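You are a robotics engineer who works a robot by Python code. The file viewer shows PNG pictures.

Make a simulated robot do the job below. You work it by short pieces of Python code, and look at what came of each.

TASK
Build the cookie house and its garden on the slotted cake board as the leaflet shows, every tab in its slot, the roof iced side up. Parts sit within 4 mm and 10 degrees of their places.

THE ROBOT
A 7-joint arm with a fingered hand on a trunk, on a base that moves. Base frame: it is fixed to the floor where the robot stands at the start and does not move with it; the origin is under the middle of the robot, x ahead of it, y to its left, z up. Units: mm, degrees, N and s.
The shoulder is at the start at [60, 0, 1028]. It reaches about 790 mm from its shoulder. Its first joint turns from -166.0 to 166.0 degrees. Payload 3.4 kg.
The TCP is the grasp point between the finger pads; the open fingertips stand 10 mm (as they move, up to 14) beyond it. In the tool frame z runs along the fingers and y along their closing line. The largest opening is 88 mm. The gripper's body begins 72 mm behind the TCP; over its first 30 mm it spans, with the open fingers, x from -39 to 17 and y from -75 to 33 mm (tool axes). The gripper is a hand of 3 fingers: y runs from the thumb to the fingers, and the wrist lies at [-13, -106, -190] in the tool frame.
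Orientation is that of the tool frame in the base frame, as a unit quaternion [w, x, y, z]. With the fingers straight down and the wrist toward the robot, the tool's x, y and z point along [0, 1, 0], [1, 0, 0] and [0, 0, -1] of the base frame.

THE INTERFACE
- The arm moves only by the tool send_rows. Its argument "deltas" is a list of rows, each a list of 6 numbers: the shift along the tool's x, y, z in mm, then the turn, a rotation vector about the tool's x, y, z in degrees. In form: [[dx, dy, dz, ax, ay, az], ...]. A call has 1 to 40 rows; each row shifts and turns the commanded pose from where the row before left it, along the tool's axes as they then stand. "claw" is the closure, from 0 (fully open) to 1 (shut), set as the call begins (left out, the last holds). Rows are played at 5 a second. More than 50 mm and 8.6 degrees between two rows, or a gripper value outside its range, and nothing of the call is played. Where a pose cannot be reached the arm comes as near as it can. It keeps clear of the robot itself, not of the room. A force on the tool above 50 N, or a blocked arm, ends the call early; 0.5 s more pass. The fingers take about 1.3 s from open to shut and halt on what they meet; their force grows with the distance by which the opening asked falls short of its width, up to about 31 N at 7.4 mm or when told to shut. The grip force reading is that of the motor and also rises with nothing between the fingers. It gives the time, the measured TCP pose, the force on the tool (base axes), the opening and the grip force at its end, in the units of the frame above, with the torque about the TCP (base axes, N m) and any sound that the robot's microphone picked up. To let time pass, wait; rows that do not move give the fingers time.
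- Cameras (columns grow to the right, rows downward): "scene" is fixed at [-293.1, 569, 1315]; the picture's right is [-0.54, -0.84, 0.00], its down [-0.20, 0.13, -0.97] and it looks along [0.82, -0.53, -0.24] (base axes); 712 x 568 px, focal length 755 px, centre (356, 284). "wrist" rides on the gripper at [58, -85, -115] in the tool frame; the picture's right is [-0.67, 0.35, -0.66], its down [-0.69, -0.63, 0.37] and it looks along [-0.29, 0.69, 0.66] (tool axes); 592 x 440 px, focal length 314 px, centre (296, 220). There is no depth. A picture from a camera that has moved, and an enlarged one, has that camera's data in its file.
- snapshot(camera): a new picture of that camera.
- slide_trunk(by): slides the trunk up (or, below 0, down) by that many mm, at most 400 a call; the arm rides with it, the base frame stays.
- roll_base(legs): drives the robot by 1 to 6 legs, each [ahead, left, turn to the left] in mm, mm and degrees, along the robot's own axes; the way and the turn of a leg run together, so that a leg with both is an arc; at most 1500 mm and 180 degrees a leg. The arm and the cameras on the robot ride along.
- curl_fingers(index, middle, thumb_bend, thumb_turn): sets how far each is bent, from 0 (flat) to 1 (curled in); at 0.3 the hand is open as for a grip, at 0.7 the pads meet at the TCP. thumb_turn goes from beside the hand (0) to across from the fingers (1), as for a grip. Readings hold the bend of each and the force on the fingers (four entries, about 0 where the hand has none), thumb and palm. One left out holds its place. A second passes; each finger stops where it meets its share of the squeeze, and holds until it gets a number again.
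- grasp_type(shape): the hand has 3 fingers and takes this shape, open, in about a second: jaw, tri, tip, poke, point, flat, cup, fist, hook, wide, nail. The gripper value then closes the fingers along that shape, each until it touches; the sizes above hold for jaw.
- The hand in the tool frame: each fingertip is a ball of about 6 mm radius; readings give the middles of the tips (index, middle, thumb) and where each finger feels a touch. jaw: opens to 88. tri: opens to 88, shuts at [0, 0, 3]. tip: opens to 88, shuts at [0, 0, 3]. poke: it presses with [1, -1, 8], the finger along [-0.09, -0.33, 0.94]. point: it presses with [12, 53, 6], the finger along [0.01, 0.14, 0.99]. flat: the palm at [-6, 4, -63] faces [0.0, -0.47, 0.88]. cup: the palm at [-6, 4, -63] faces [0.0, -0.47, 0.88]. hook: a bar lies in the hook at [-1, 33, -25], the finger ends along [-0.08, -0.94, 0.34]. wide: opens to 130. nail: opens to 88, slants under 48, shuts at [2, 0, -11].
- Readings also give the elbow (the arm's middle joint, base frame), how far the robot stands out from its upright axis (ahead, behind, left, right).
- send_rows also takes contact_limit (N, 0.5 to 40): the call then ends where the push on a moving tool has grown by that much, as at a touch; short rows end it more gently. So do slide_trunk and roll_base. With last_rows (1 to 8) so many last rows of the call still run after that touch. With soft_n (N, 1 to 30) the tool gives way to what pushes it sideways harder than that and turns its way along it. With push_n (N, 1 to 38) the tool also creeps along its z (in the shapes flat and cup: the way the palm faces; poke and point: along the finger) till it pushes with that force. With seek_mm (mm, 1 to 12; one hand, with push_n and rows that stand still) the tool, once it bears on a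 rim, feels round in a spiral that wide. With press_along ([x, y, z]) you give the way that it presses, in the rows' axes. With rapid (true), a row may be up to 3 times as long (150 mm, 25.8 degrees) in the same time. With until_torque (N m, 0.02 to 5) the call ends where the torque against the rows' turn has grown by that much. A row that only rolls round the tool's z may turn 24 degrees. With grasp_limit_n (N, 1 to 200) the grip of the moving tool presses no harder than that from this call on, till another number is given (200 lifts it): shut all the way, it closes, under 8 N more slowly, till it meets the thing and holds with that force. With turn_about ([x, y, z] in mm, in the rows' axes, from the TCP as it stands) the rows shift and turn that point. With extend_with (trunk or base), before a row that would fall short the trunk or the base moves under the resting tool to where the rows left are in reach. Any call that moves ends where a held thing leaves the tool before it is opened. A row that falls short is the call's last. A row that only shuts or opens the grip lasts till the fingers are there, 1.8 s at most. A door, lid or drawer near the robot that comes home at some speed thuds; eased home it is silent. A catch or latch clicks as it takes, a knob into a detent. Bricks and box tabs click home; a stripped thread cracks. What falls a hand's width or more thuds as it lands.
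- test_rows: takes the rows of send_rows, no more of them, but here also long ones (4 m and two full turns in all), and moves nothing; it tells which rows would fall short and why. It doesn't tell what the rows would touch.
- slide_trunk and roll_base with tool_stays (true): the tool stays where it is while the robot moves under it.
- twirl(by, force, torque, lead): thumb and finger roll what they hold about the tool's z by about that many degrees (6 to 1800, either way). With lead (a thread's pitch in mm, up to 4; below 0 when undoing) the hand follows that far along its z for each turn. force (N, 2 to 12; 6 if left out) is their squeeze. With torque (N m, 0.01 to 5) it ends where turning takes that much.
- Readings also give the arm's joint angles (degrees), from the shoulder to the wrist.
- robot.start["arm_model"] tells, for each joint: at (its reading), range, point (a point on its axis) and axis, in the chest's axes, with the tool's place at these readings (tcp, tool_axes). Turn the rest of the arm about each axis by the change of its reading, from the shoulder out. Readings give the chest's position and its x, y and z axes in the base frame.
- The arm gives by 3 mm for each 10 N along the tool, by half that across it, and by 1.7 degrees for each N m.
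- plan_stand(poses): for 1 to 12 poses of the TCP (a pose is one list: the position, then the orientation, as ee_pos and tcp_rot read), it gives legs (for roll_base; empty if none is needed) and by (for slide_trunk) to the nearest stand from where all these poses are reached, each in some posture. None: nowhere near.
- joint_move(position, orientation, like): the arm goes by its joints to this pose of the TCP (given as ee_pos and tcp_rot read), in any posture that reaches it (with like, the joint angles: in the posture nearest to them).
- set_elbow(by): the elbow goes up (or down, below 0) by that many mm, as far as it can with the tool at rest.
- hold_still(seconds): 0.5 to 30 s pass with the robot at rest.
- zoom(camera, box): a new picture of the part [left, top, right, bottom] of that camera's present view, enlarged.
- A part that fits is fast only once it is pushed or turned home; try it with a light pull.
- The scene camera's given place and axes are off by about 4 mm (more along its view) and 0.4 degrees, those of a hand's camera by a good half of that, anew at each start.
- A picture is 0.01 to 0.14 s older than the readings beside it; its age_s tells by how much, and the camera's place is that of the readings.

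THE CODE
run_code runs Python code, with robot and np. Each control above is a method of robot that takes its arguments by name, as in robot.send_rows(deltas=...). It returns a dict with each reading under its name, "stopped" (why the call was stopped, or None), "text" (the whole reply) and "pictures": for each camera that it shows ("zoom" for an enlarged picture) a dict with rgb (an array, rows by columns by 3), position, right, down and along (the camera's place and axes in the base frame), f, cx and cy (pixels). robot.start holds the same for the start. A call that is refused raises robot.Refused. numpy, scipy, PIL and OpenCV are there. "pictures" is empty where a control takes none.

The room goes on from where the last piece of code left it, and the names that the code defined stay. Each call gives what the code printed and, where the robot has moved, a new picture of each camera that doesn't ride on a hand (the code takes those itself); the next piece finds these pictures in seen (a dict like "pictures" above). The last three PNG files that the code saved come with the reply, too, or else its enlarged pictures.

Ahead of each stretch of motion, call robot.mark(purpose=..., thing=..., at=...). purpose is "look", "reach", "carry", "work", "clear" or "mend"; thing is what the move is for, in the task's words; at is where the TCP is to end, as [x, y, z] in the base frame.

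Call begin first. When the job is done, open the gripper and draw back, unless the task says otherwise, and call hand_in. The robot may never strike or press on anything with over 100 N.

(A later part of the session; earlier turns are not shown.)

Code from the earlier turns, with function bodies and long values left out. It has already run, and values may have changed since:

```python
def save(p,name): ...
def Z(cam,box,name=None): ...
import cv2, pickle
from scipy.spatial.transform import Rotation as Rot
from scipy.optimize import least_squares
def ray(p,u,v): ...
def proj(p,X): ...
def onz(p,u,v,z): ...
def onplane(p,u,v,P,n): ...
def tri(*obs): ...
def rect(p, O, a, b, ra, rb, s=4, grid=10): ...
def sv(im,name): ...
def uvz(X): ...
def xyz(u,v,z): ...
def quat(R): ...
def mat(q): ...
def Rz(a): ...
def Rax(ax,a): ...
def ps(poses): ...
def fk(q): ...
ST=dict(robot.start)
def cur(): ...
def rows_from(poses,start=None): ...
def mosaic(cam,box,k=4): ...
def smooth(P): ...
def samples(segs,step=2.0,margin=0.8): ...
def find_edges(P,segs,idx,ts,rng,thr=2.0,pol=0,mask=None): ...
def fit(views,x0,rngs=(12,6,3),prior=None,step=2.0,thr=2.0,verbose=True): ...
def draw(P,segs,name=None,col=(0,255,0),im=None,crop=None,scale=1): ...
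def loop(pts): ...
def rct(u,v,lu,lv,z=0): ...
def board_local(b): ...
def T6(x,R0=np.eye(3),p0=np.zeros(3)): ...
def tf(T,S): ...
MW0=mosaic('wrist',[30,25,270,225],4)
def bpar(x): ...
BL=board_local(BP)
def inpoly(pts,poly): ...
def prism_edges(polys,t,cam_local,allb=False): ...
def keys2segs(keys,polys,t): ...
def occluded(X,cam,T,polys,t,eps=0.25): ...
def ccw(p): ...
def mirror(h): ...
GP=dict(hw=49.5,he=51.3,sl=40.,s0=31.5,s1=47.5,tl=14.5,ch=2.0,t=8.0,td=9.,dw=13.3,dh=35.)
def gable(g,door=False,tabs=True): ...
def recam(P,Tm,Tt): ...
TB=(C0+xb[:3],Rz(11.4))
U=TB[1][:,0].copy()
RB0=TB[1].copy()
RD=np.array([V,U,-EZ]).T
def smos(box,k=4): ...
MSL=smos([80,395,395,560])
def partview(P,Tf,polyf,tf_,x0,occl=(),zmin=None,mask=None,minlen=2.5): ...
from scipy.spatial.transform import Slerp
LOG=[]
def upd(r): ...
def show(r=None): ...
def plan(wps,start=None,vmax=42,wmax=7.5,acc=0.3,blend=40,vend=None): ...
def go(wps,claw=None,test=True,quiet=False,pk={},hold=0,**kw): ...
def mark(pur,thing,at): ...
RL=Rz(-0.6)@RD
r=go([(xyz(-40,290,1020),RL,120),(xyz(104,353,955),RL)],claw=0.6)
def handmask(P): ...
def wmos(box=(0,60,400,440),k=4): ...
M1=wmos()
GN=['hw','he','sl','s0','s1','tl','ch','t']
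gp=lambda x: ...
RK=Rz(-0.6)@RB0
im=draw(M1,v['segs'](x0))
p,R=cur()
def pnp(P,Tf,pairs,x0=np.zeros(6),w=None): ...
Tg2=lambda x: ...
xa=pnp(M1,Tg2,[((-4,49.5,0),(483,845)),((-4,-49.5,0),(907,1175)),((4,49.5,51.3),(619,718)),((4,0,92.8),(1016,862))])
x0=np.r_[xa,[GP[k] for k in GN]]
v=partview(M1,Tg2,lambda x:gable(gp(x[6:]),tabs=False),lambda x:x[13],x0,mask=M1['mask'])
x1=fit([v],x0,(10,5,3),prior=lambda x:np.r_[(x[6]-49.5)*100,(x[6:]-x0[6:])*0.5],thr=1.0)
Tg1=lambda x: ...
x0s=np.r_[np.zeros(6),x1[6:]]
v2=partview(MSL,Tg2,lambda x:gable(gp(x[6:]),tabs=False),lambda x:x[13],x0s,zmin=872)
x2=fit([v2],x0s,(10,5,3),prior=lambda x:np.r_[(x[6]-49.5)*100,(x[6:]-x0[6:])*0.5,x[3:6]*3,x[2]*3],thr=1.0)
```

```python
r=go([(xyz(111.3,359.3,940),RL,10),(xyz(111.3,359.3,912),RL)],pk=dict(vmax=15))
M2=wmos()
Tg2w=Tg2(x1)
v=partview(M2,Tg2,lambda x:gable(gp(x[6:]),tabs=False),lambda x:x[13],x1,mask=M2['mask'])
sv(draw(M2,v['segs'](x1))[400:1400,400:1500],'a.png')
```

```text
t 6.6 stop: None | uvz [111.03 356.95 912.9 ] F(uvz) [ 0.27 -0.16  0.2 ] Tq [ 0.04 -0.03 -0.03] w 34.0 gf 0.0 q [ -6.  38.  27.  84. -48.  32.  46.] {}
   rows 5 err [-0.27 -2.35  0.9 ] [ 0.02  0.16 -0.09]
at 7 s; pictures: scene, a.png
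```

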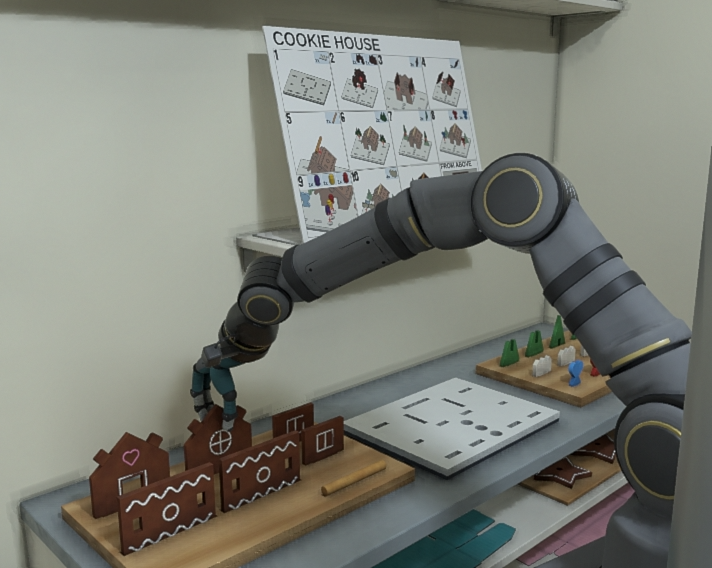

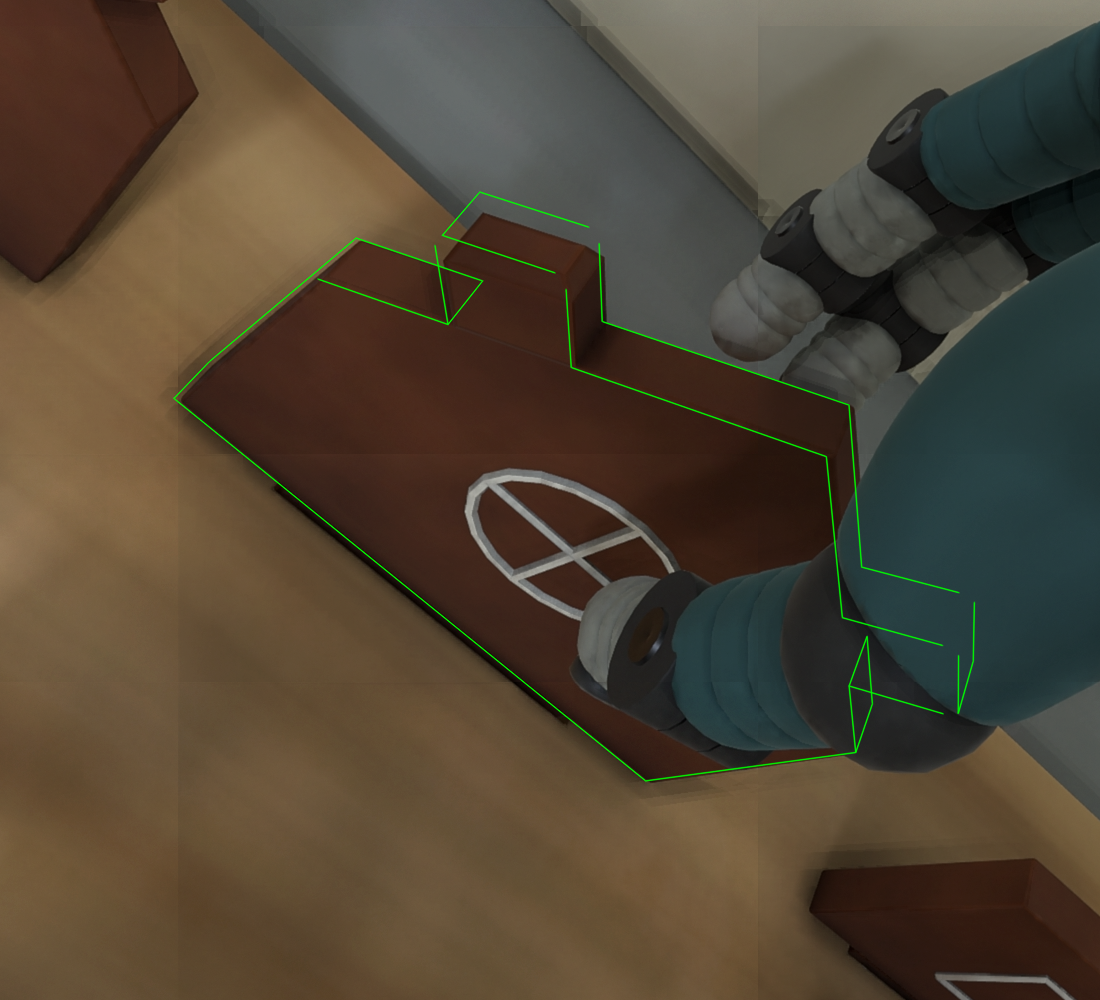

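```python
GP.update(gp(x1[6:])); GP['tl']=12.5; GP['ch']=2.5
def fitpose(P,T0,polys,t,rngs=(10,5,3),occl=(),zmin=None,w=None,thr=1.0,extra=None):
    Tf=lambda x:T6(x,T0[1],T0[0])
    v=partview(P,Tf,lambda x:polys,lambda x:t,np.zeros(6),occl=occl,zmin=zmin,mask=P.get('mask'))
    x=fit([v],np.zeros(6),rngs,prior=(lambda x:x*np.array(w)) if w is not None else None,thr=thr,step=1.5)
    fitpose.segs=v['segs'](x)
    return Tf(x)
def rep(T,Rref=None,nm=''):
    Rref=RB0 if Rref is None else Rref
    print(nm,'uvz',uvz(T[0]),'rot',np.degrees(Rot.from_matrix(T[1]@Rref.T).as_rotvec())@RB0)
Ta=fitpose(M1,Tg2w,gable(GP,tabs=False),GP['t']);rep(Ta);print(fit.sd)
Tb=fitpose(M2,Tg2w,gable(GP,tabs=False),GP['t']);rep(Tb);print(fit.sd)
for P in(M1,M2): print(P['position'],P['tcp'][0],(P['position']-P['tcp'][0])@P['tcp'][1], np.array([P['right'],P['down'],P['along']])@P['tcp'][1])
print(LOG[-1]['text'])
Zt=Z('wrist',[195,195,275,255],'a.png')
```

```text
fit n,med|r|,inl: [(217, 0.18, 201)]
 uvz [110.16 358.67 837.14] rot [ 0.17  0.08 -0.73]
[0.03 0.02 0.08 0.03 0.02 0.03]
  fit n,med|r|,inl: [(131, 0.21, 125)]
 uvz [110.21 357.96 837.64] rot [-0.02  0.01 -0.8 ]
[0.07 0.06 0.14 0.04 0.03 0.03]
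[ 485.5  266.6 1069.7] [580.4 225.5 955.3] [  58.05  -85.93 -114.14] [[-0.67  0.35 -0.65]
 [-0.69 -0.63  0.37]
 [-0.28  0.7   0.66]]
[ 487.2  271.4 1026.3] [583.3 228.9 912.9] [  59.65  -86.85 -113.14] [[-0.67  0.35 -0.66]
 [-0.69 -0.63  0.37]
 [-0.28  0.7   0.66]]
clock: 6.6
ee_pos: [583.3, 228.9, 912.9]
tcp_rot: [-0.001, 0.638, 0.77, -0.001]
ft_force: [0.3, -0.1, 0.2]
ft_torque: [0.04, -0.02, -0.03]
width: 34.0
grasp_force: 0.0
shape: jaw
bend: [0.54, 0.54, 0.55, 1.0]
finger forces: [0.1, 0.0, 0.1, 0.1, 0.0, 0.0]
fingertips: [[4.9, 22.6, 4.9], [-9.1, 22.2, 2.7], [-1.3, -23.5, 1.8]]
joint angles: [-5.6, 37.5, 27.1, 84.3, -47.5, 31.8, 46.3]
elbow: [241.2, 33.2, 1217.7]
joints allow a turn about the tool's z of: [70.0, -90.0]
trunk travel left (down, up): [-501.0, 89.0]
robot x, y, heading: [3.0, -1.3, 0.2]
stands out: [638.0, 245.0, 287.0, 236.0]
chest position: [0.3, 0.5, 1028.0]
chest axes: [[1.0, 0.0, 0.0], [0.0, 1.0, -0.0009], [0.0, 0.0009, 1.0]]
at 7 s; pictures: a.png
```

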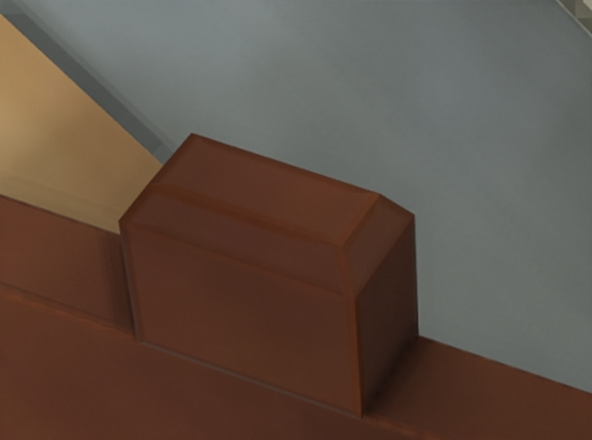

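```python
CAMOFF=np.array([59.0,-86.3,-113.4])
Pw=robot.snapshot(camera='wrist')['pictures']['wrist']
def camR(P):
    R=np.array([P['right'],P['down'],P['along']]).T;u_,_,vt=np.linalg.svd(R);return u_@vt
RCT=Rot.from_matrix(np.array([P['tcp'][1].T@camR(P) for P in (MW0,M1,M2)])).mean().as_matrix()
for P in (MW0,M1,M2): print(np.degrees(Rot.from_matrix(P['tcp'][1].T@camR(P)@RCT.T).as_rotvec()))
def toolof(P): R=camR(P)@RCT.T; return P['position']-R@CAMOFF,R
def grip(claw,lim=None,n=1,**kw):
    if lim: kw['grasp_limit_n']=lim
    r=upd(robot.send_rows(deltas=[[0.]*6]*n,claw=claw,**kw));show();print('   tips',ST['fingertips'],'ff',ST['finger forces'],{k:v for k,v in r.items() if 'touch' in k});return r
r=grip(1.0,14)
print(r['text'])
M3=wmos()
Tc=fitpose(M3,Tb,gable(GP,tabs=False),GP['t']);rep(Tc)
print(uvz(toolof(M3)[0]))
sv(draw(M3,fitpose.segs)[400:1400,400:1500],'a.png')
```

```text
[ 0.04 -0.05  0.11]
[-0.04  0.08 -0.07]
[ 0.   -0.03 -0.05]
t 8.4 stop: None | uvz [111.19 356.72 913.1 ] F(uvz) [ 0.06 -0.22  0.3 ] Tq [ 0.    0.01 -0.01] w 1.9 gf 14.5 q [ -6.  38.  27.  84. -48.  32.  46.] {}
   tips [[5.5, 3.5, 4.3], [-9.0, 5.6, 3.3], [-0.3, -10.8, 1.8]] ff [9.8, 3.2, 0.0, 0.0, 12.5, 0.1] {'touch': [[6.5, 0.8, 4.9], [-9.6, 1.1, 3.6], [0.3, -7.4, 1.9]]}
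clock: 8.4
ee_pos: [583.5, 228.7, 913.1]
tcp_rot: [-0.001, 0.638, 0.77, 0.0]
ft_force: [0.1, -0.2, 0.3]
mean force: [-0.02, 0.03, 0.17]
ft_torque: [0.0, 0.01, -0.01]
width: 1.9
grasp_force: 14.5
shape: jaw
bend: [0.7, 0.7, 0.66, 1.0]
finger forces: [9.8, 3.2, 0.0, 0.0, 12.5, 0.1]
fingertips: [[5.5, 3.5, 4.3], [-9.0, 5.6, 3.3], [-0.3, -10.8, 1.8]]
touch: [[6.5, 0.8, 4.9], [-9.6, 1.1, 3.6], [0.3, -7.4, 1.9]]
joint angles: [-5.6, 37.5, 27.1, 84.3, -47.5, 31.7, 46.4]
elbow: [241.2, 33.2, 1217.7]
joints allow a turn about the tool's z of: [70.0, -90.0]
trunk travel left (down, up): [-501.0, 89.0]
robot x, y, heading: [3.0, -1.3, 0.2]
stands out: [624.0, 245.0, 287.0, 236.0]
chest position: [0.3, 0.5, 1027.9]
chest axes: [[1.0, 0.0, 0.0], [0.0, 1.0, -0.0008], [0.0, 0.0008, 1.0]]
  fit n,med|r|,inl: [(109, 0.15, 92)]
 uvz [109.73 358.   838.49] rot [ 0.17 -0.39  1.09]
[110.64 357.36 912.82]
at 8 s; pictures: scene, a.png
```

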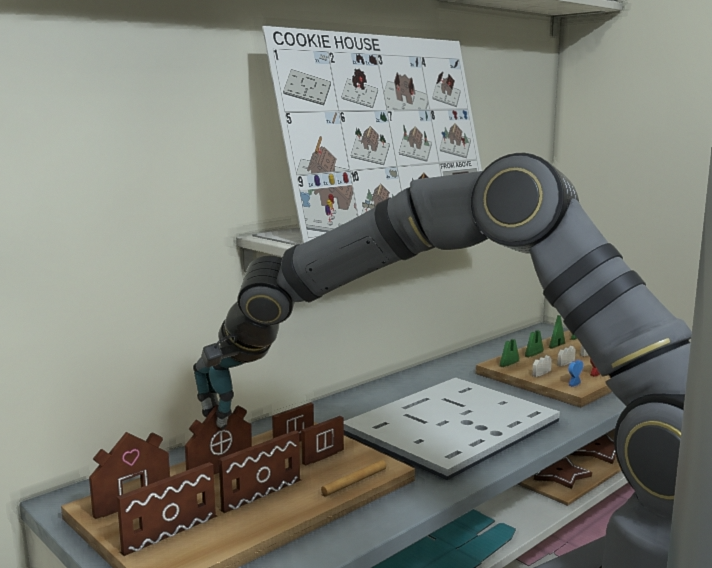

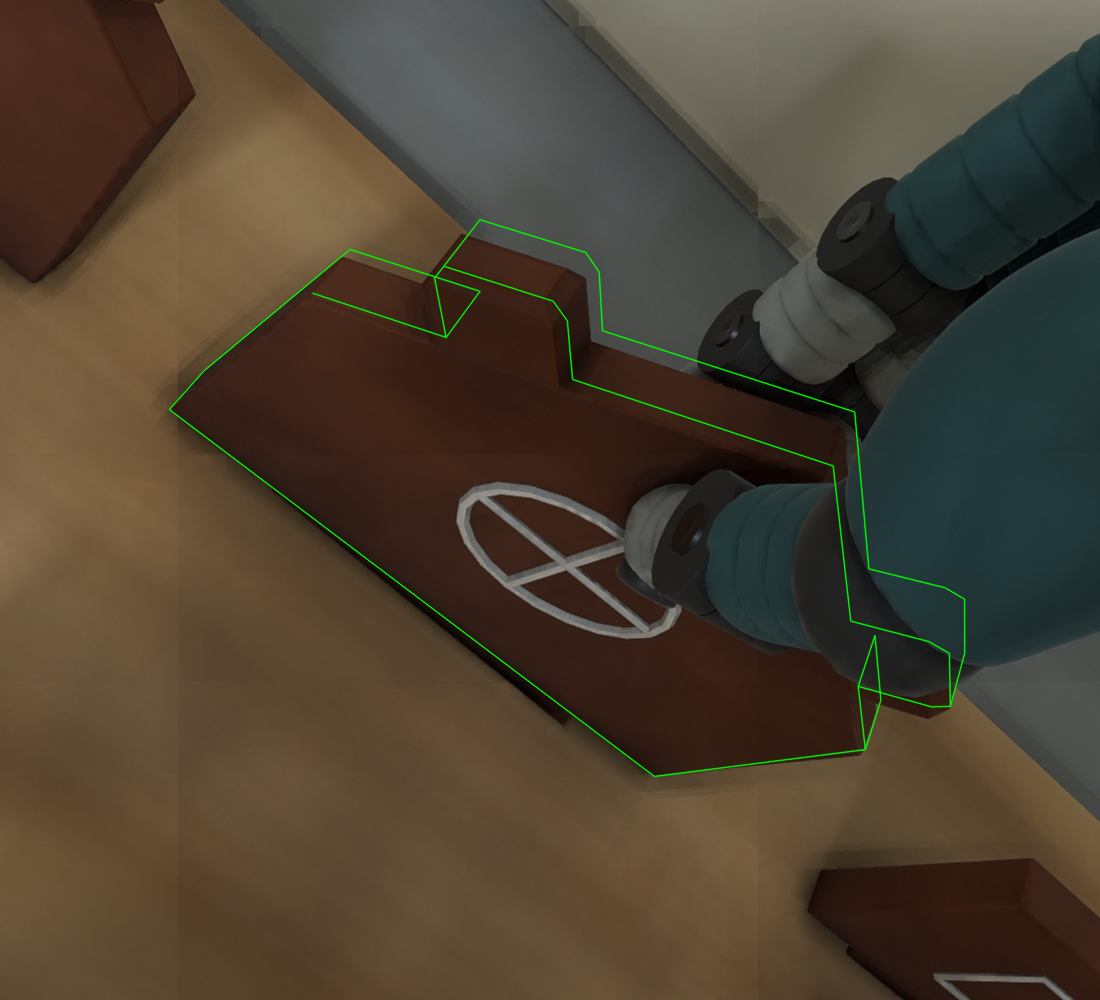

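```python
def sync():
    P=robot.snapshot(camera='wrist')['pictures']['wrist'];p,R=toolof(P)
    p2,R2=np.array(ST['ee_pos'],float),mat(ST['tcp_rot'])
    ST['est']=((p+p2)/2,Rot.from_matrix(np.array([R,R2])).mean().as_matrix());LOG[-1]['camtool']=(p,R)
def cur(): return ST['est']
def upd(r):
    for k in [k for k in ST if k in('touch','mean force') or 'sound' in k or 'heard' in k]: ST.pop(k)
    for k,v in r.items():
        if k not in('pictures',): ST[k]=v
    LOG.append({k:v for k,v in r.items() if k!='pictures'});sync()
    known={'stopped','text','clock','ee_pos','tcp_rot','ft_force','ft_torque','width','grasp_force','shape','bend','finger forces','fingertips','joint angles','elbow','trunk travel left (down, up)','robot x, y, heading','stands out','chest position','chest axes','pictures','mean force','touch',"joints allow a turn about the tool's z of"}
    ex={k:v for k,v in r.items() if k not in known}
    if ex: print('   EXTRA',ex)
    for ln in r['text'].split('\n'):
        if ln.split(':')[0] not in known: print('   TEXT',ln)
    return r
sync()
def fitpose2(P,T0,polys,t,piv=None,tries=None,**kw):
    """multi-start fit; piv: point (base) about which the part may have tipped"""
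    best=None;piv=T0[0] if piv is None else piv
    import io,contextlib
    for d in tries or [(0,0,0)]+[(0,a,b) for a in(-2.5,2.5) for b in(-2.5,2.5)]+[(a,0,0) for a in (-2,2)]:
        Rd=T0[1]@Rot.from_rotvec(np.radians(d)).as_matrix()@T0[1].T
        with contextlib.redirect_stdout(io.StringIO()):
            T=fitpose(P,(piv+Rd@(T0[0]-piv),Rd@T0[1]),polys,t,rngs=(18,9,4),**kw)
            T=fitpose(P,T,polys,t,rngs=(4,2),**kw)
        idx,ts,e,n=fit.obs[0];S=fitpose.segs;X=S[idx,0]+(S[idx,1]-S[idx,0])*ts[:,None];r=((proj(P,X)-e)*n).sum(1)
        sc=(abs(r)<0.8).sum()
        if best is None or sc>best[0]: best=(sc,T,S,fit.sd,len(r))
    print('  best inl',best[0],'of',best[4],'sd',best[3]);fitpose.segs=best[2];return best[1]
Tc=fitpose2(M3,Tb,gable(GP,tabs=False),GP['t']);rep(Tc)
def rel(Ta,Tb): return Ta[1].T@(Tb[0]-Ta[0]),Ta[1].T@Tb[1]
def comp(Ta,Tr): return Ta[0]+Ta[1]@Tr[0],Ta[1]@Tr[1]
def inv(T): return -T[1].T@T[0],T[1].T
G=rel(toolof(M3),Tc);print(G[0])
p,R=cur()
mark('carry','window gable',xyz(77,0,912))
go([(p+[0,0,16],R)],pk=dict(vmax=8))
```

```text
best inl 177 of 184 sd [0.03 0.02 0.07 0.03 0.02 0.02]
 uvz [110.2  357.95 837.4 ] rot [ 0.01 -1.89  0.96]
[ 0.6  -0.28 75.42]
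t 9.7 stop: None | uvz [112.07 358.5  928.06] F(uvz) [-0.12 -0.08 -1.3 ] Tq [ 0.01 -0.01  0.  ] w 0.2 gf 14.3 q [ -5.  37.  28.  83. -46.  34.  44.] {}
   rows 4 err [ 1.15  1.46 -0.91] [ 0.03 -0.02  0.03]
at 10 s; pictures: scene
```

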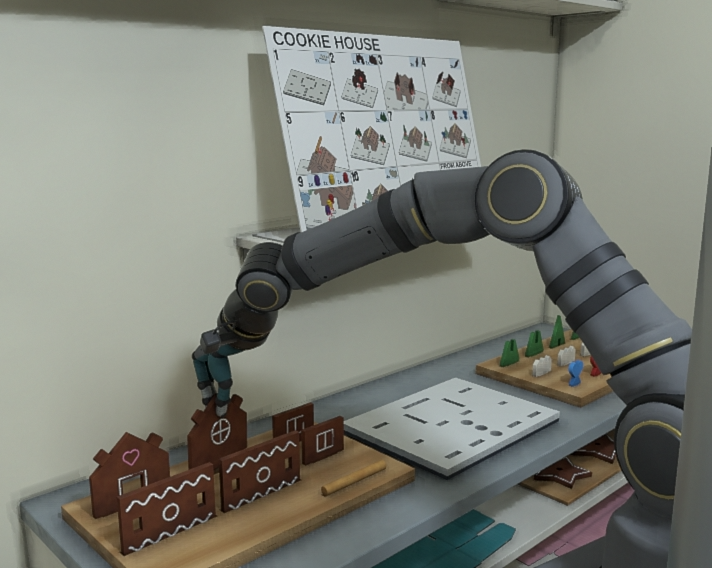

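```python
M4=wmos(); print(ST['fingertips'],ST['finger forces'],ST.get('touch'))
Td=comp(toolof(M4),G)
v=partview(M4,lambda x:Td,lambda x:gable(GP),lambda x:GP['t'],0)
sv(draw(M4,v['segs'](0))[400:1400,300:1500],'a.png')
Z('scene',[160,360,280,470],'b.png');
```

```text
[[7.4, 2.5, 2.5], [-8.4, 5.4, 2.6], [-1.1, -12.2, 3.5]] [10.5, 4.9, 0.1, 0.0, 15.3, 0.0] [[6.2, -1.0, 4.1], [-8.7, 1.8, 3.0], [-0.2, -8.4, 3.1]]
at 10 s; pictures: a.png, b.png
```

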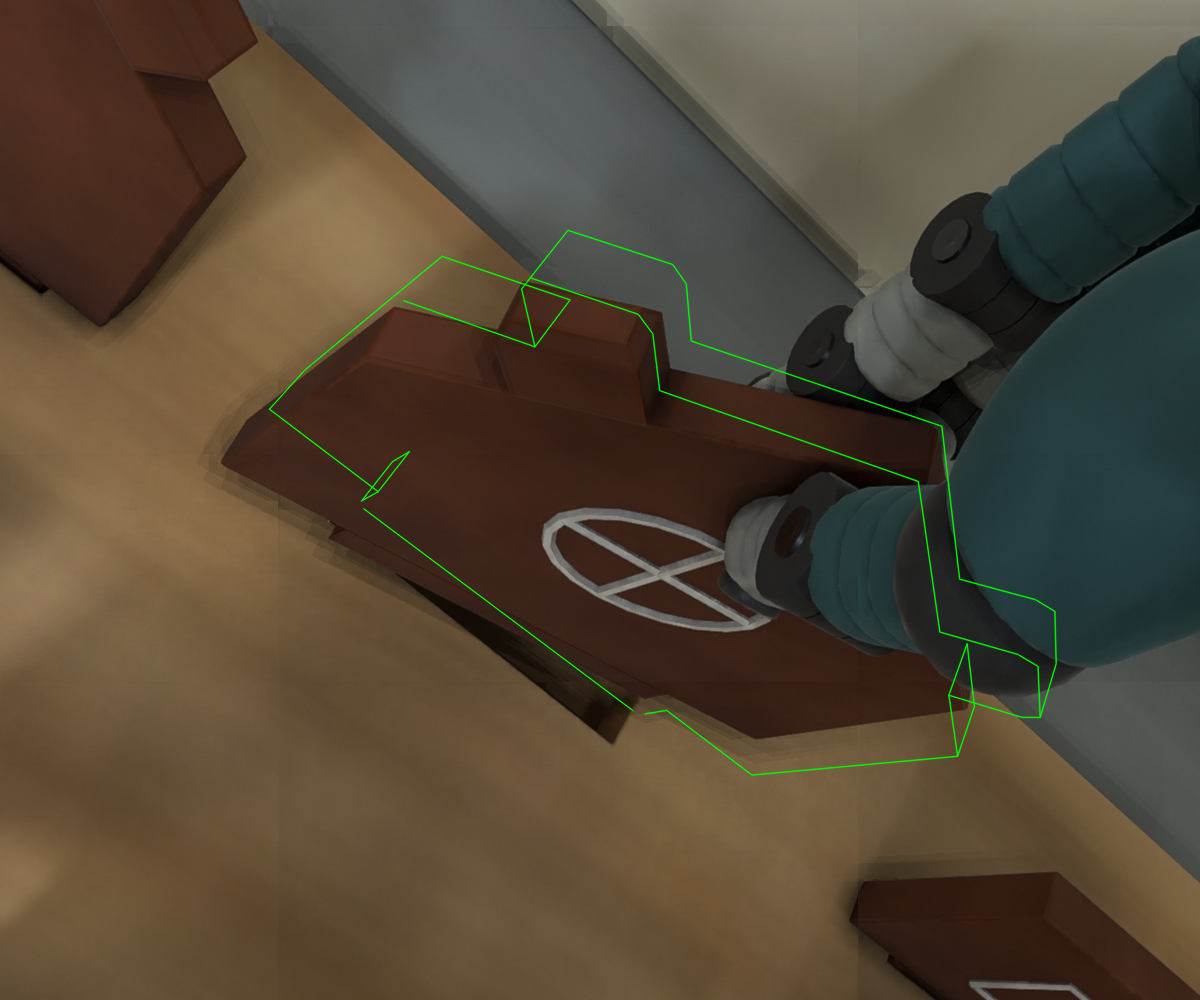

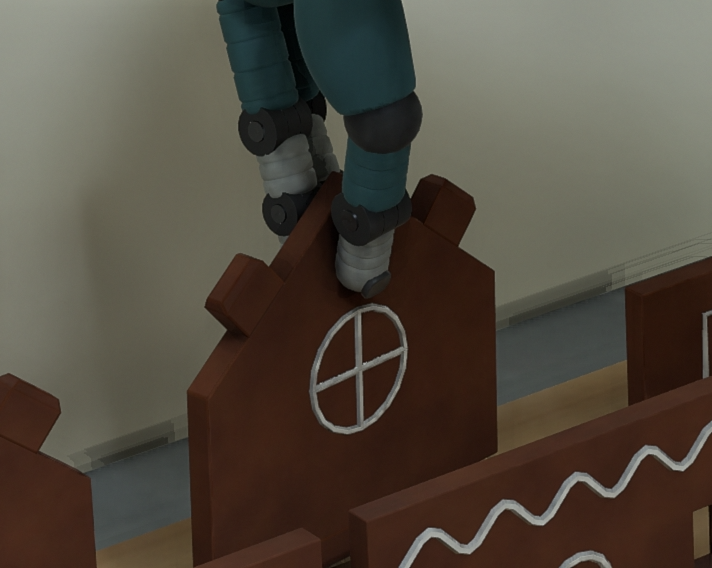

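```python
Tt=toolof(M4);piv=Tt[0]+Tt[1]@[0,-4,3]
def turn(T,piv,R): return piv+R@(T[0]-piv),R@T[1]
Te=fitpose2(M4,turn(Td,piv,Rz(10)),gable(GP),GP['t'],piv=piv);rep(Te)
G=rel(Tt,Te);print(G)
sv(draw(M4,fitpose.segs)[400:1400,300:1500],'a.png')
Z('wrist',[140,270,250,352],'b.png');
```

```text
best inl 147 of 160 sd [0.04 0.02 0.08 0.03 0.03 0.02]
 uvz [109.5  359.82 851.96] rot [ 1.04 -0.63 10.53]
(array([ 1.85, -2.66, 76.06]), array([[ 0.19,  0.98, -0.02],
       [ 0.98, -0.19, -0.01],
       [-0.01, -0.02, -1.  ]]))
at 10 s; pictures: a.png, b.png
```

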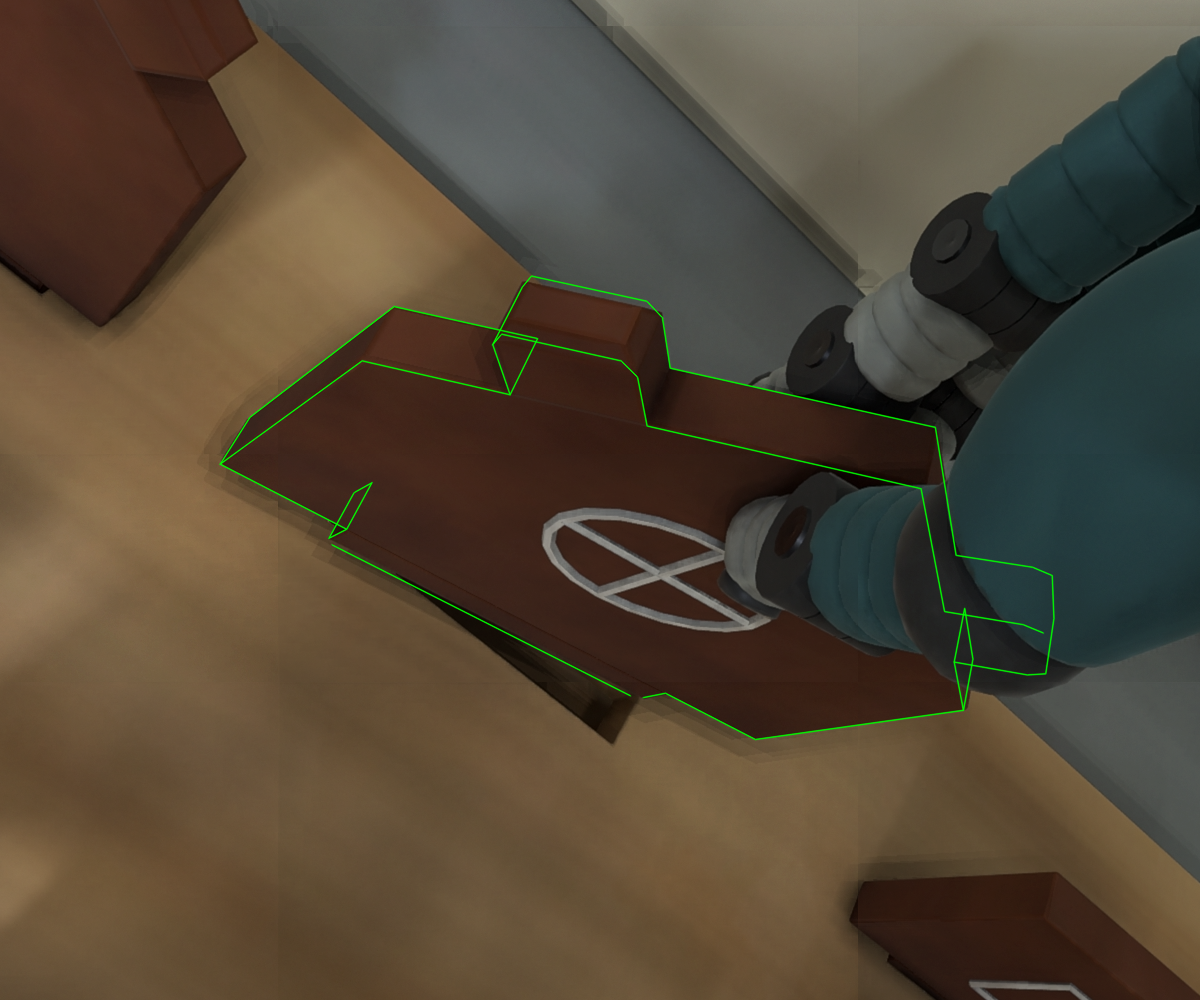

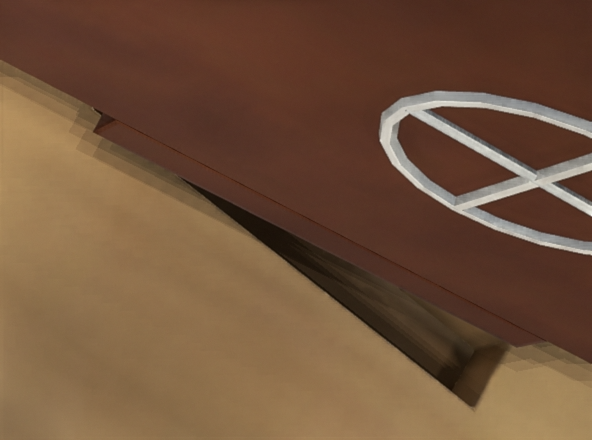

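```python
def pw(p,R,bl=None):
    T=comp((np.array(p),R),inv(G)); return (T[0],T[1]) if bl is None else (T[0],T[1],bl)
go([pw(xyz(76,345,862),RB0,25),pw(xyz(76,150,864),RB0),pw(xyz(74.2,0,859),RB0)])
M5=wmos((0,60,420,440))
Td=comp(toolof(M5),G)
im=draw(M5,partview(M5,lambda x:Td,lambda x:gable(GP),lambda x:GP['t'],0)['segs'](0))
sv(cv2.resize(draw(M5,tf(TB,BL),im=im,col=(255,0,0)),None,fx=.7,fy=.7,interpolation=cv2.INTER_AREA),'a.png')
```

```text
t 13.9 stop: None | uvz [ 75.82  -2.42 934.35] F(uvz) [-0.04 -0.2  -0.5 ] Tq [ 0.   -0.04  0.02] w 0.2 gf 13.6 q [ 42.  41.  38.  79. -24.  32.  -4.] {}
   rows 14 err [-1.69 -1.3  -0.7 ] [-0.14 -0.25  0.  ]
at 14 s; pictures: scene, a.png
```

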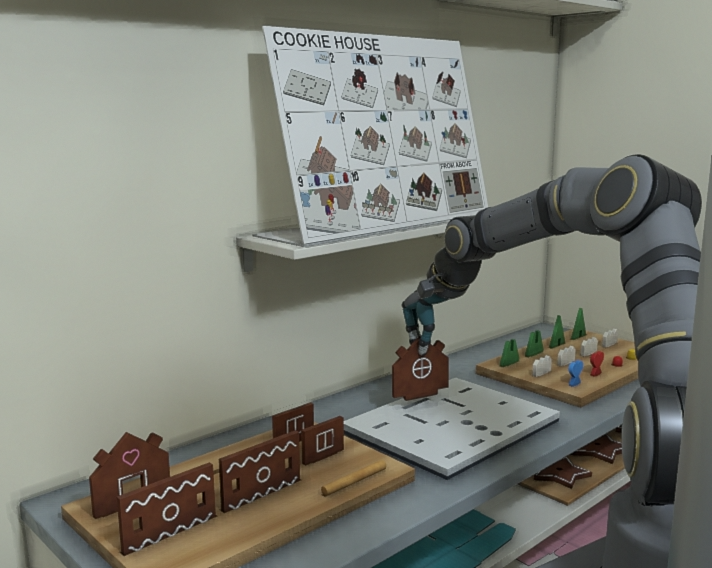

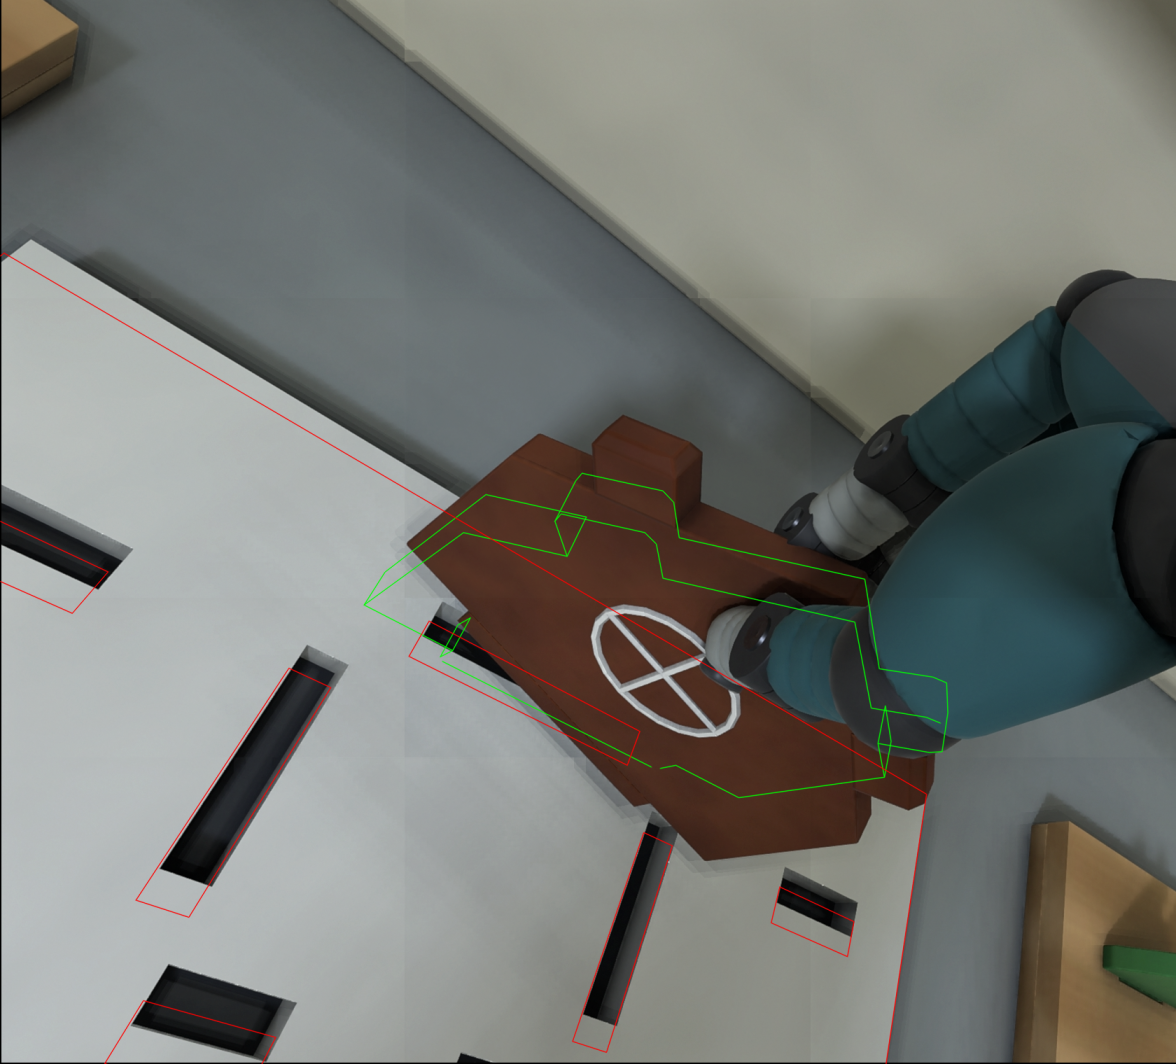

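```python
print(ST['fingertips'],ST['finger forces'],ST.get('touch'),ST['bend'])
Tt=toolof(M5);piv=Tt[0]+Tt[1]@[0,-4,3]
Te=fitpose2(M5,turn(Td,piv,Rz(-20)),gable(GP),GP['t'],piv=piv);rep(Te)
G=rel(Tt,Te);print(G[0])
gsegs=fitpose.segs
def fitboard(P,T0,occl=(),rngs=(40,20,8,3),w=(0,0,0,0,0,0),zfix=False):
    Tf=lambda x:T6(x,T0[1],T0[0])
    def vis(X,Pq):
        ok=np.ones(len(X),bool)
        for o in occl:
            for d in ([0,0,0],[1.5,0,0],[-1.5,0,0],[0,1.5,0],[0,-1.5,0]): ok&=~occluded(X+d,Pq['position'],*o)
        return ok
    v=dict(P=P,segs=lambda x:tf(Tf(x),BL),pol=1,vis=vis,mask=P.get('mask'))
    x=fit([v],np.zeros(6),rngs,prior=lambda x:np.r_[x[:3]*0.01,x[3:]*0.3]+x*np.array(w),thr=2.5)
    fitboard.segs=v['segs'](x);return Tf(x)
Tb5=fitboard(M5,(TB[0]+6*U,TB[1]),occl=[(Te,gable(GP),8)]);rep(Tb5)
sv(cv2.resize(draw(M5,fitboard.segs,im=draw(M5,gsegs),col=(255,0,0)),None,fx=.7,fy=.7,interpolation=cv2.INTER_AREA),'a.png')
MSL2=smos([255,395,365,480]); sv(np.hstack([MSL2['rgb'],MSL['rgb'][:340,700:1140]]),'b.png')
```

```text
[[4.6, 4.1, 4.1], [-10.5, 4.6, 4.0], [2.2, -11.5, 3.2]] [12.6, 2.2, 0.0, 0.0, 14.8, 0.0] [[5.5, 0.8, 3.5], [-9.5, 0.0, 2.7], [2.2, -7.5, 2.6]] [0.67, 0.71, 0.67, 1.0]
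  best inl 130 of 160 sd [0.03 0.02 0.06 0.03 0.03 0.03]
 uvz [ 71.08  -1.5  858.81] rot [ -0.59   1.05 -18.85]
[ 2.63 -3.81 75.58]
  fit n,med|r|,inl: [(261, 0.29, 229)]
 uvz [  5.47  -0.42 837.93] rot [ 0.07  0.38 -0.14]
at 14 s; pictures: a.png, b.png
```

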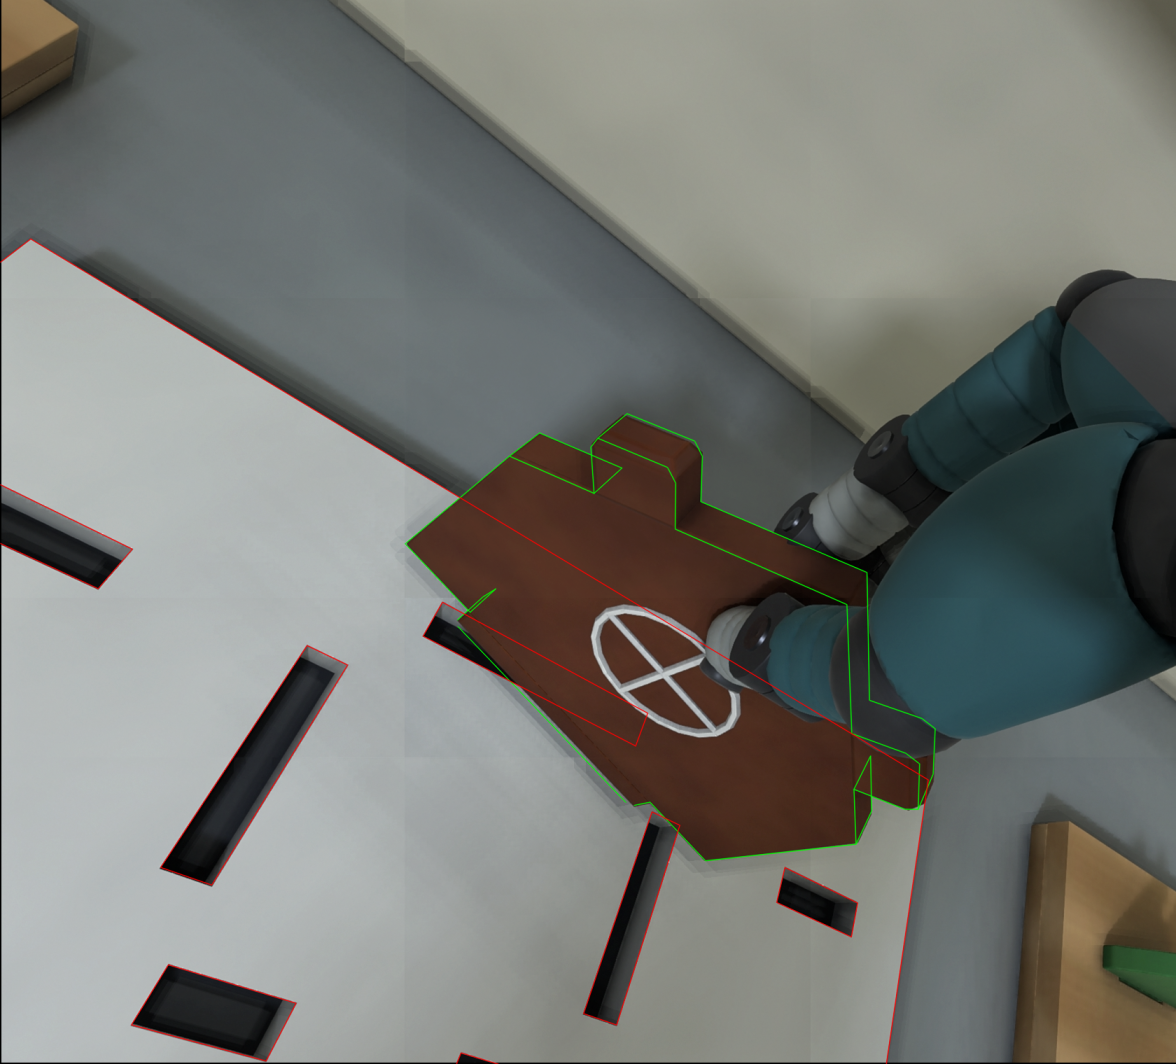

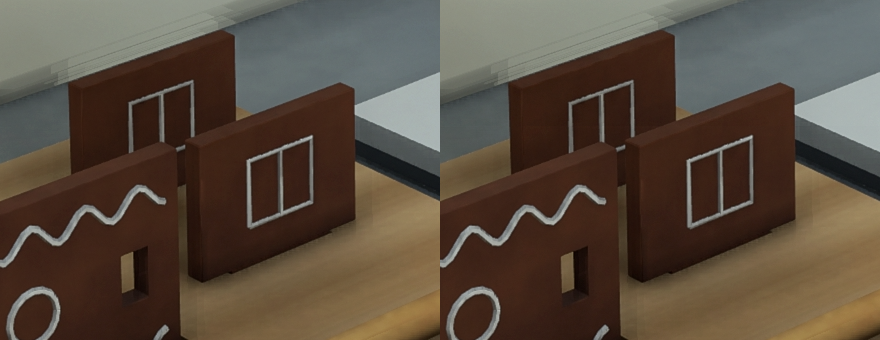

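```python
def fing(): print('   tips',ST['fingertips'],'ff',ST['finger forces'],'touch',ST.get('touch'),'bend',ST['bend'],'w',ST['width'],'gf',ST['grasp_force'])
def inhand(polys,t=None,box=(60,150,400,440),multi=True,name=None,**kw):
    global G
    P=wmos(box);Tt=toolof(P);T0=comp(Tt,G);piv=Tt[0]+Tt[1]@[0,-3,3]
    tries=[(0,0,a) for a in (0,-4,4,-9,9)]+[(0,2,0),(0,-2,0),(2,0,0),(-2,0,0)] if multi else [(0,0,0)]
    T=fitpose2(P,T0,polys,t or GP['t'],piv=piv,tries=tries,**kw);G2=rel(Tt,T)
    print('  in hand',G2[0],'change rot',np.degrees(Rot.from_matrix(G[1].T@G2[1]).as_rotvec()));G=G2;rep(T)
    P['psegs']=fitpose.segs
    if name: draw(P,fitpose.segs,name,scale=0.7)
    return P,T
upd(robot.hold_still(seconds=1.0));fing()
P,T=inhand(gable(GP))
```

```text
tips [[8.7, 0.8, 3.5], [-8.7, 6.3, 4.4], [-0.9, -12.8, 3.1]] ff [11.1, 5.5, 0.1, 0.0, 16.7, 0.1] touch [[7.7, -3.3, 3.0], [-9.4, 1.5, 4.6], [-0.4, -10.4, 2.8]] bend [0.7, 0.7, 0.65, 1.0] w 0.2 gf 13.9
  best inl 31 of 43 sd [0.08 0.06 0.12 0.06 0.08 0.11]
  in hand [ 2.45 -5.64 74.55] change rot [0.5  0.15 3.06]
 uvz [ 69.26  -1.31 859.86] rot [ -0.05   1.13 -15.79]
at 15 s; pictures: scene, 164_zoom.png, 165_zoom.png, 166_zoom.png
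```

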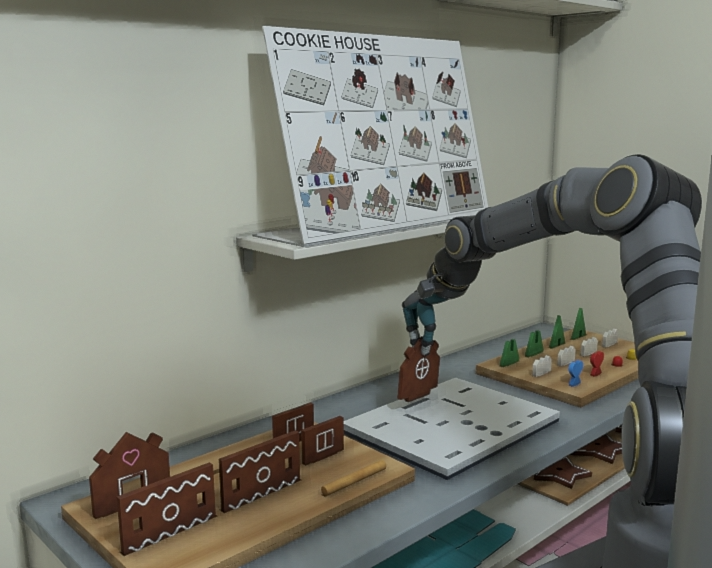

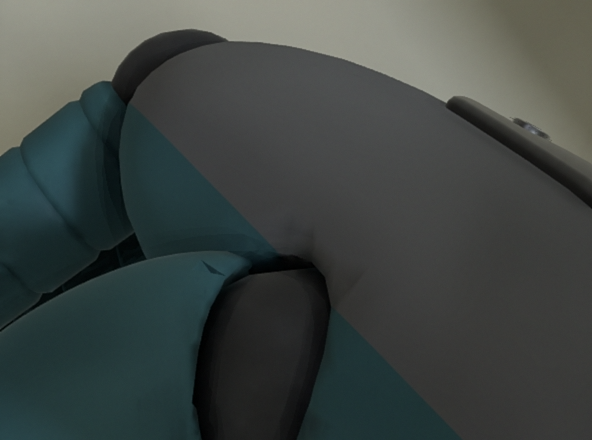

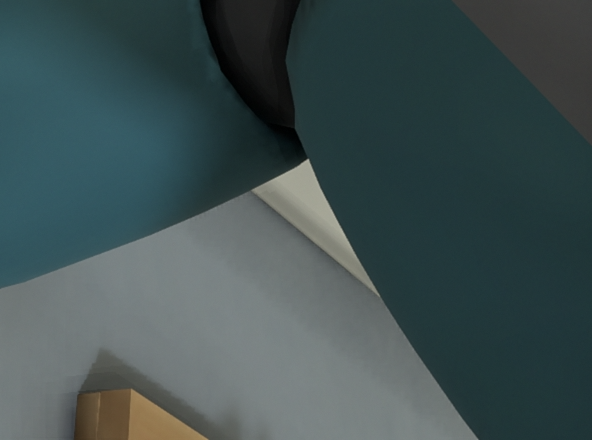

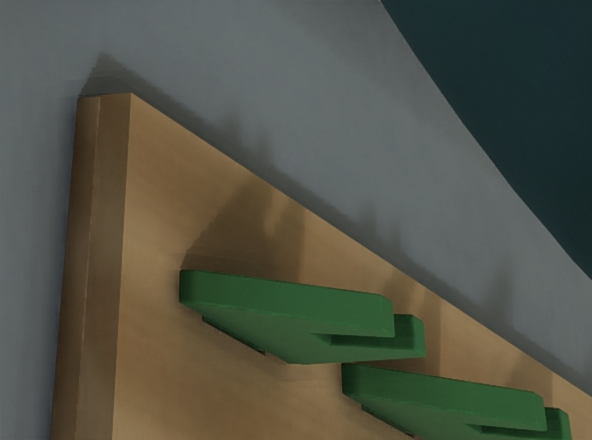

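```python
ims=[]
for i in range(6):
    upd(robot.hold_still(seconds=0.5));print(ST['clock'],end='');fing()
    ims.append(robot.snapshot(camera='wrist')['pictures']['wrist']['rgb'][170:390,110:370])
sv(np.vstack([np.hstack(ims[:3]),np.hstack(ims[3:])]),'a.png')
```

```text
15.4   tips [[8.7, 0.8, 3.5], [-8.7, 6.3, 4.4], [-0.9, -12.8, 3.1]] ff [11.2, 5.5, 0.1, 0.0, 16.6, 0.0] touch [[6.6, -2.8, 2.7], [-10.9, 1.8, 4.0], [-0.2, -8.6, 3.3]] bend [0.7, 0.7, 0.65, 1.0] w 0.2 gf 14.6
15.9   tips [[8.7, 0.8, 3.5], [-8.7, 6.3, 4.4], [0.7, -12.6, 2.4]] ff [11.9, 4.9, 0.1, 0.0, 16.7, 0.0] touch [[7.0, -2.4, 3.0], [-9.7, 2.3, 3.9], [1.1, -10.5, 3.1]] bend [0.7, 0.7, 0.65, 1.0] w 0.2 gf 13.6
16.4   tips [[9.2, -1.2, 2.5], [-8.7, 6.3, 4.4], [0.7, -12.6, 2.4]] ff [12.8, 5.0, 0.1, 0.0, 17.9, 0.0] touch [[8.1, -3.9, 3.7], [-9.9, 2.3, 3.2], [0.7, -10.2, 3.1]] bend [0.7, 0.7, 0.65, 1.0] w 0.2 gf 13.8
16.9   tips [[4.6, 0.7, 2.6], [-8.7, 5.4, 2.6], [0.7, -12.6, 2.4]] ff [15.3, 2.4, 0.1, 0.1, 17.8, 0.0] touch [[4.7, -2.4, 3.1], [-10.1, 1.0, 1.8], [0.8, -9.8, 2.8]] bend [0.7, 0.7, 0.65, 1.0] w 0.2 gf 13.5
17.5   tips [[3.7, 3.5, 3.9], [-8.7, 3.3, 3.1], [2.9, -11.0, 2.4]] ff [12.5, 1.8, 0.0, 0.1, 14.2, 0.0] touch [[4.7, 1.5, 4.3], [-9.0, -0.8, 2.9], [2.8, -7.9, 1.6]] bend [0.67, 0.71, 0.65, 1.0] w 0.2 gf 13.9
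18.0   tips [[7.1, 2.1, 2.9], [-9.2, 5.3, 2.6], [1.7, -12.1, 1.7]] ff [13.4, 3.3, 0.0, 0.1, 16.9, 0.1] touch [[6.7, -0.1, 3.1], [-9.2, 1.2, 3.3], [2.8, -8.1, 1.5]] bend [0.68, 0.7, 0.65, 1.0] w 0.2 gf 14.1
at 18 s; pictures: scene, a.png
```

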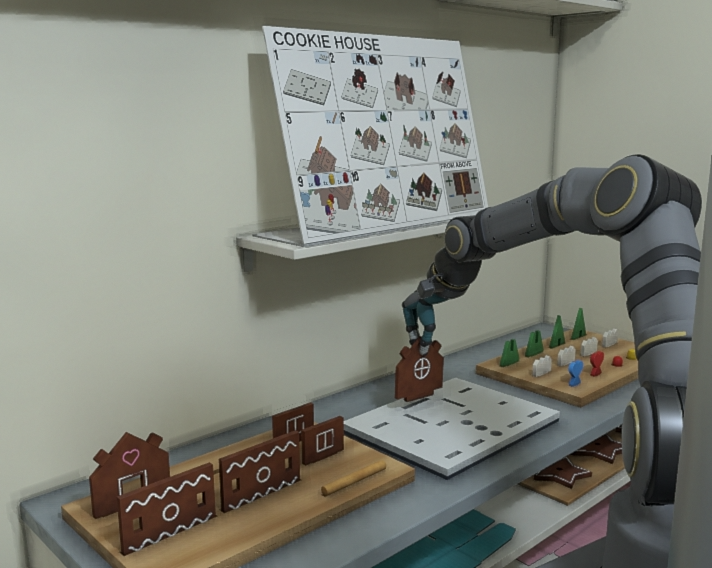

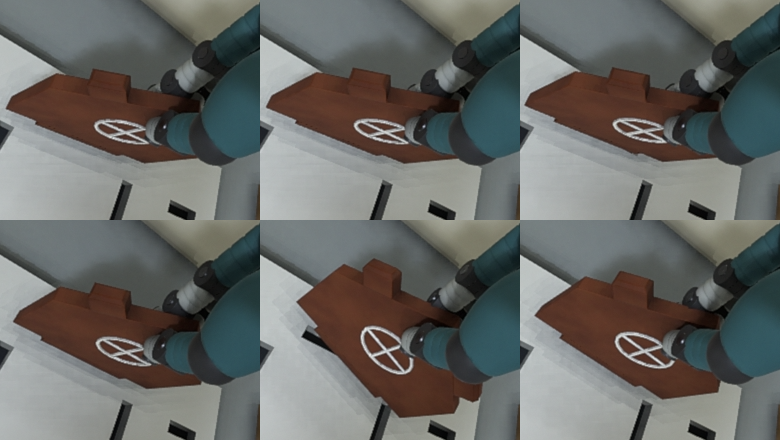

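```python
mark('mend','window gable',cur()[0])
r=upd(robot.curl_fingers(thumb_bend=0.75));print(r['stopped'],ST['clock'],end='');fing()
ims=[robot.snapshot(camera='wrist')['pictures']['wrist']['rgb'][170:390,110:370]]
for i in range(2):
    upd(robot.hold_still(seconds=1.0));print(ST['clock'],end='');fing()
    ims.append(robot.snapshot(camera='wrist')['pictures']['wrist']['rgb'][170:390,110:370])
sv(np.hstack(ims),'a.png')
```

```text
None 18.9   tips [[5.5, 1.0, 2.8], [-8.7, 3.3, 3.1], [1.2, -16.1, 4.2]] ff [2.9, 0.8, 0.0, 0.0, 3.9, 0.1] touch [[4.5, -3.1, 3.8], [-9.3, -2.1, 2.6], [1.1, -10.5, 2.6]] bend [0.7, 0.71, 0.69, 1.0] w 2.2 gf 3.6
19.9   tips [[5.5, 1.0, 2.8], [-8.7, 3.3, 3.1], [1.2, -16.1, 4.2]] ff [3.0, 0.8, 0.0, 0.1, 3.9, 0.0] touch [[4.7, -3.6, 4.0], [-9.1, -2.0, 2.5], [0.9, -11.4, 3.3]] bend [0.7, 0.71, 0.69, 1.0] w 2.2 gf 3.9
20.9   tips [[5.5, 1.0, 2.8], [-8.7, 3.3, 3.1], [1.2, -16.1, 4.2]] ff [3.0, 0.9, 0.1, 0.0, 3.9, 0.1] touch [[4.9, -2.6, 4.4], [-9.2, -2.2, 3.0], [0.6, -11.0, 3.0]] bend [0.7, 0.71, 0.69, 1.0] w 2.2 gf 3.9
at 21 s; pictures: scene, a.png
```

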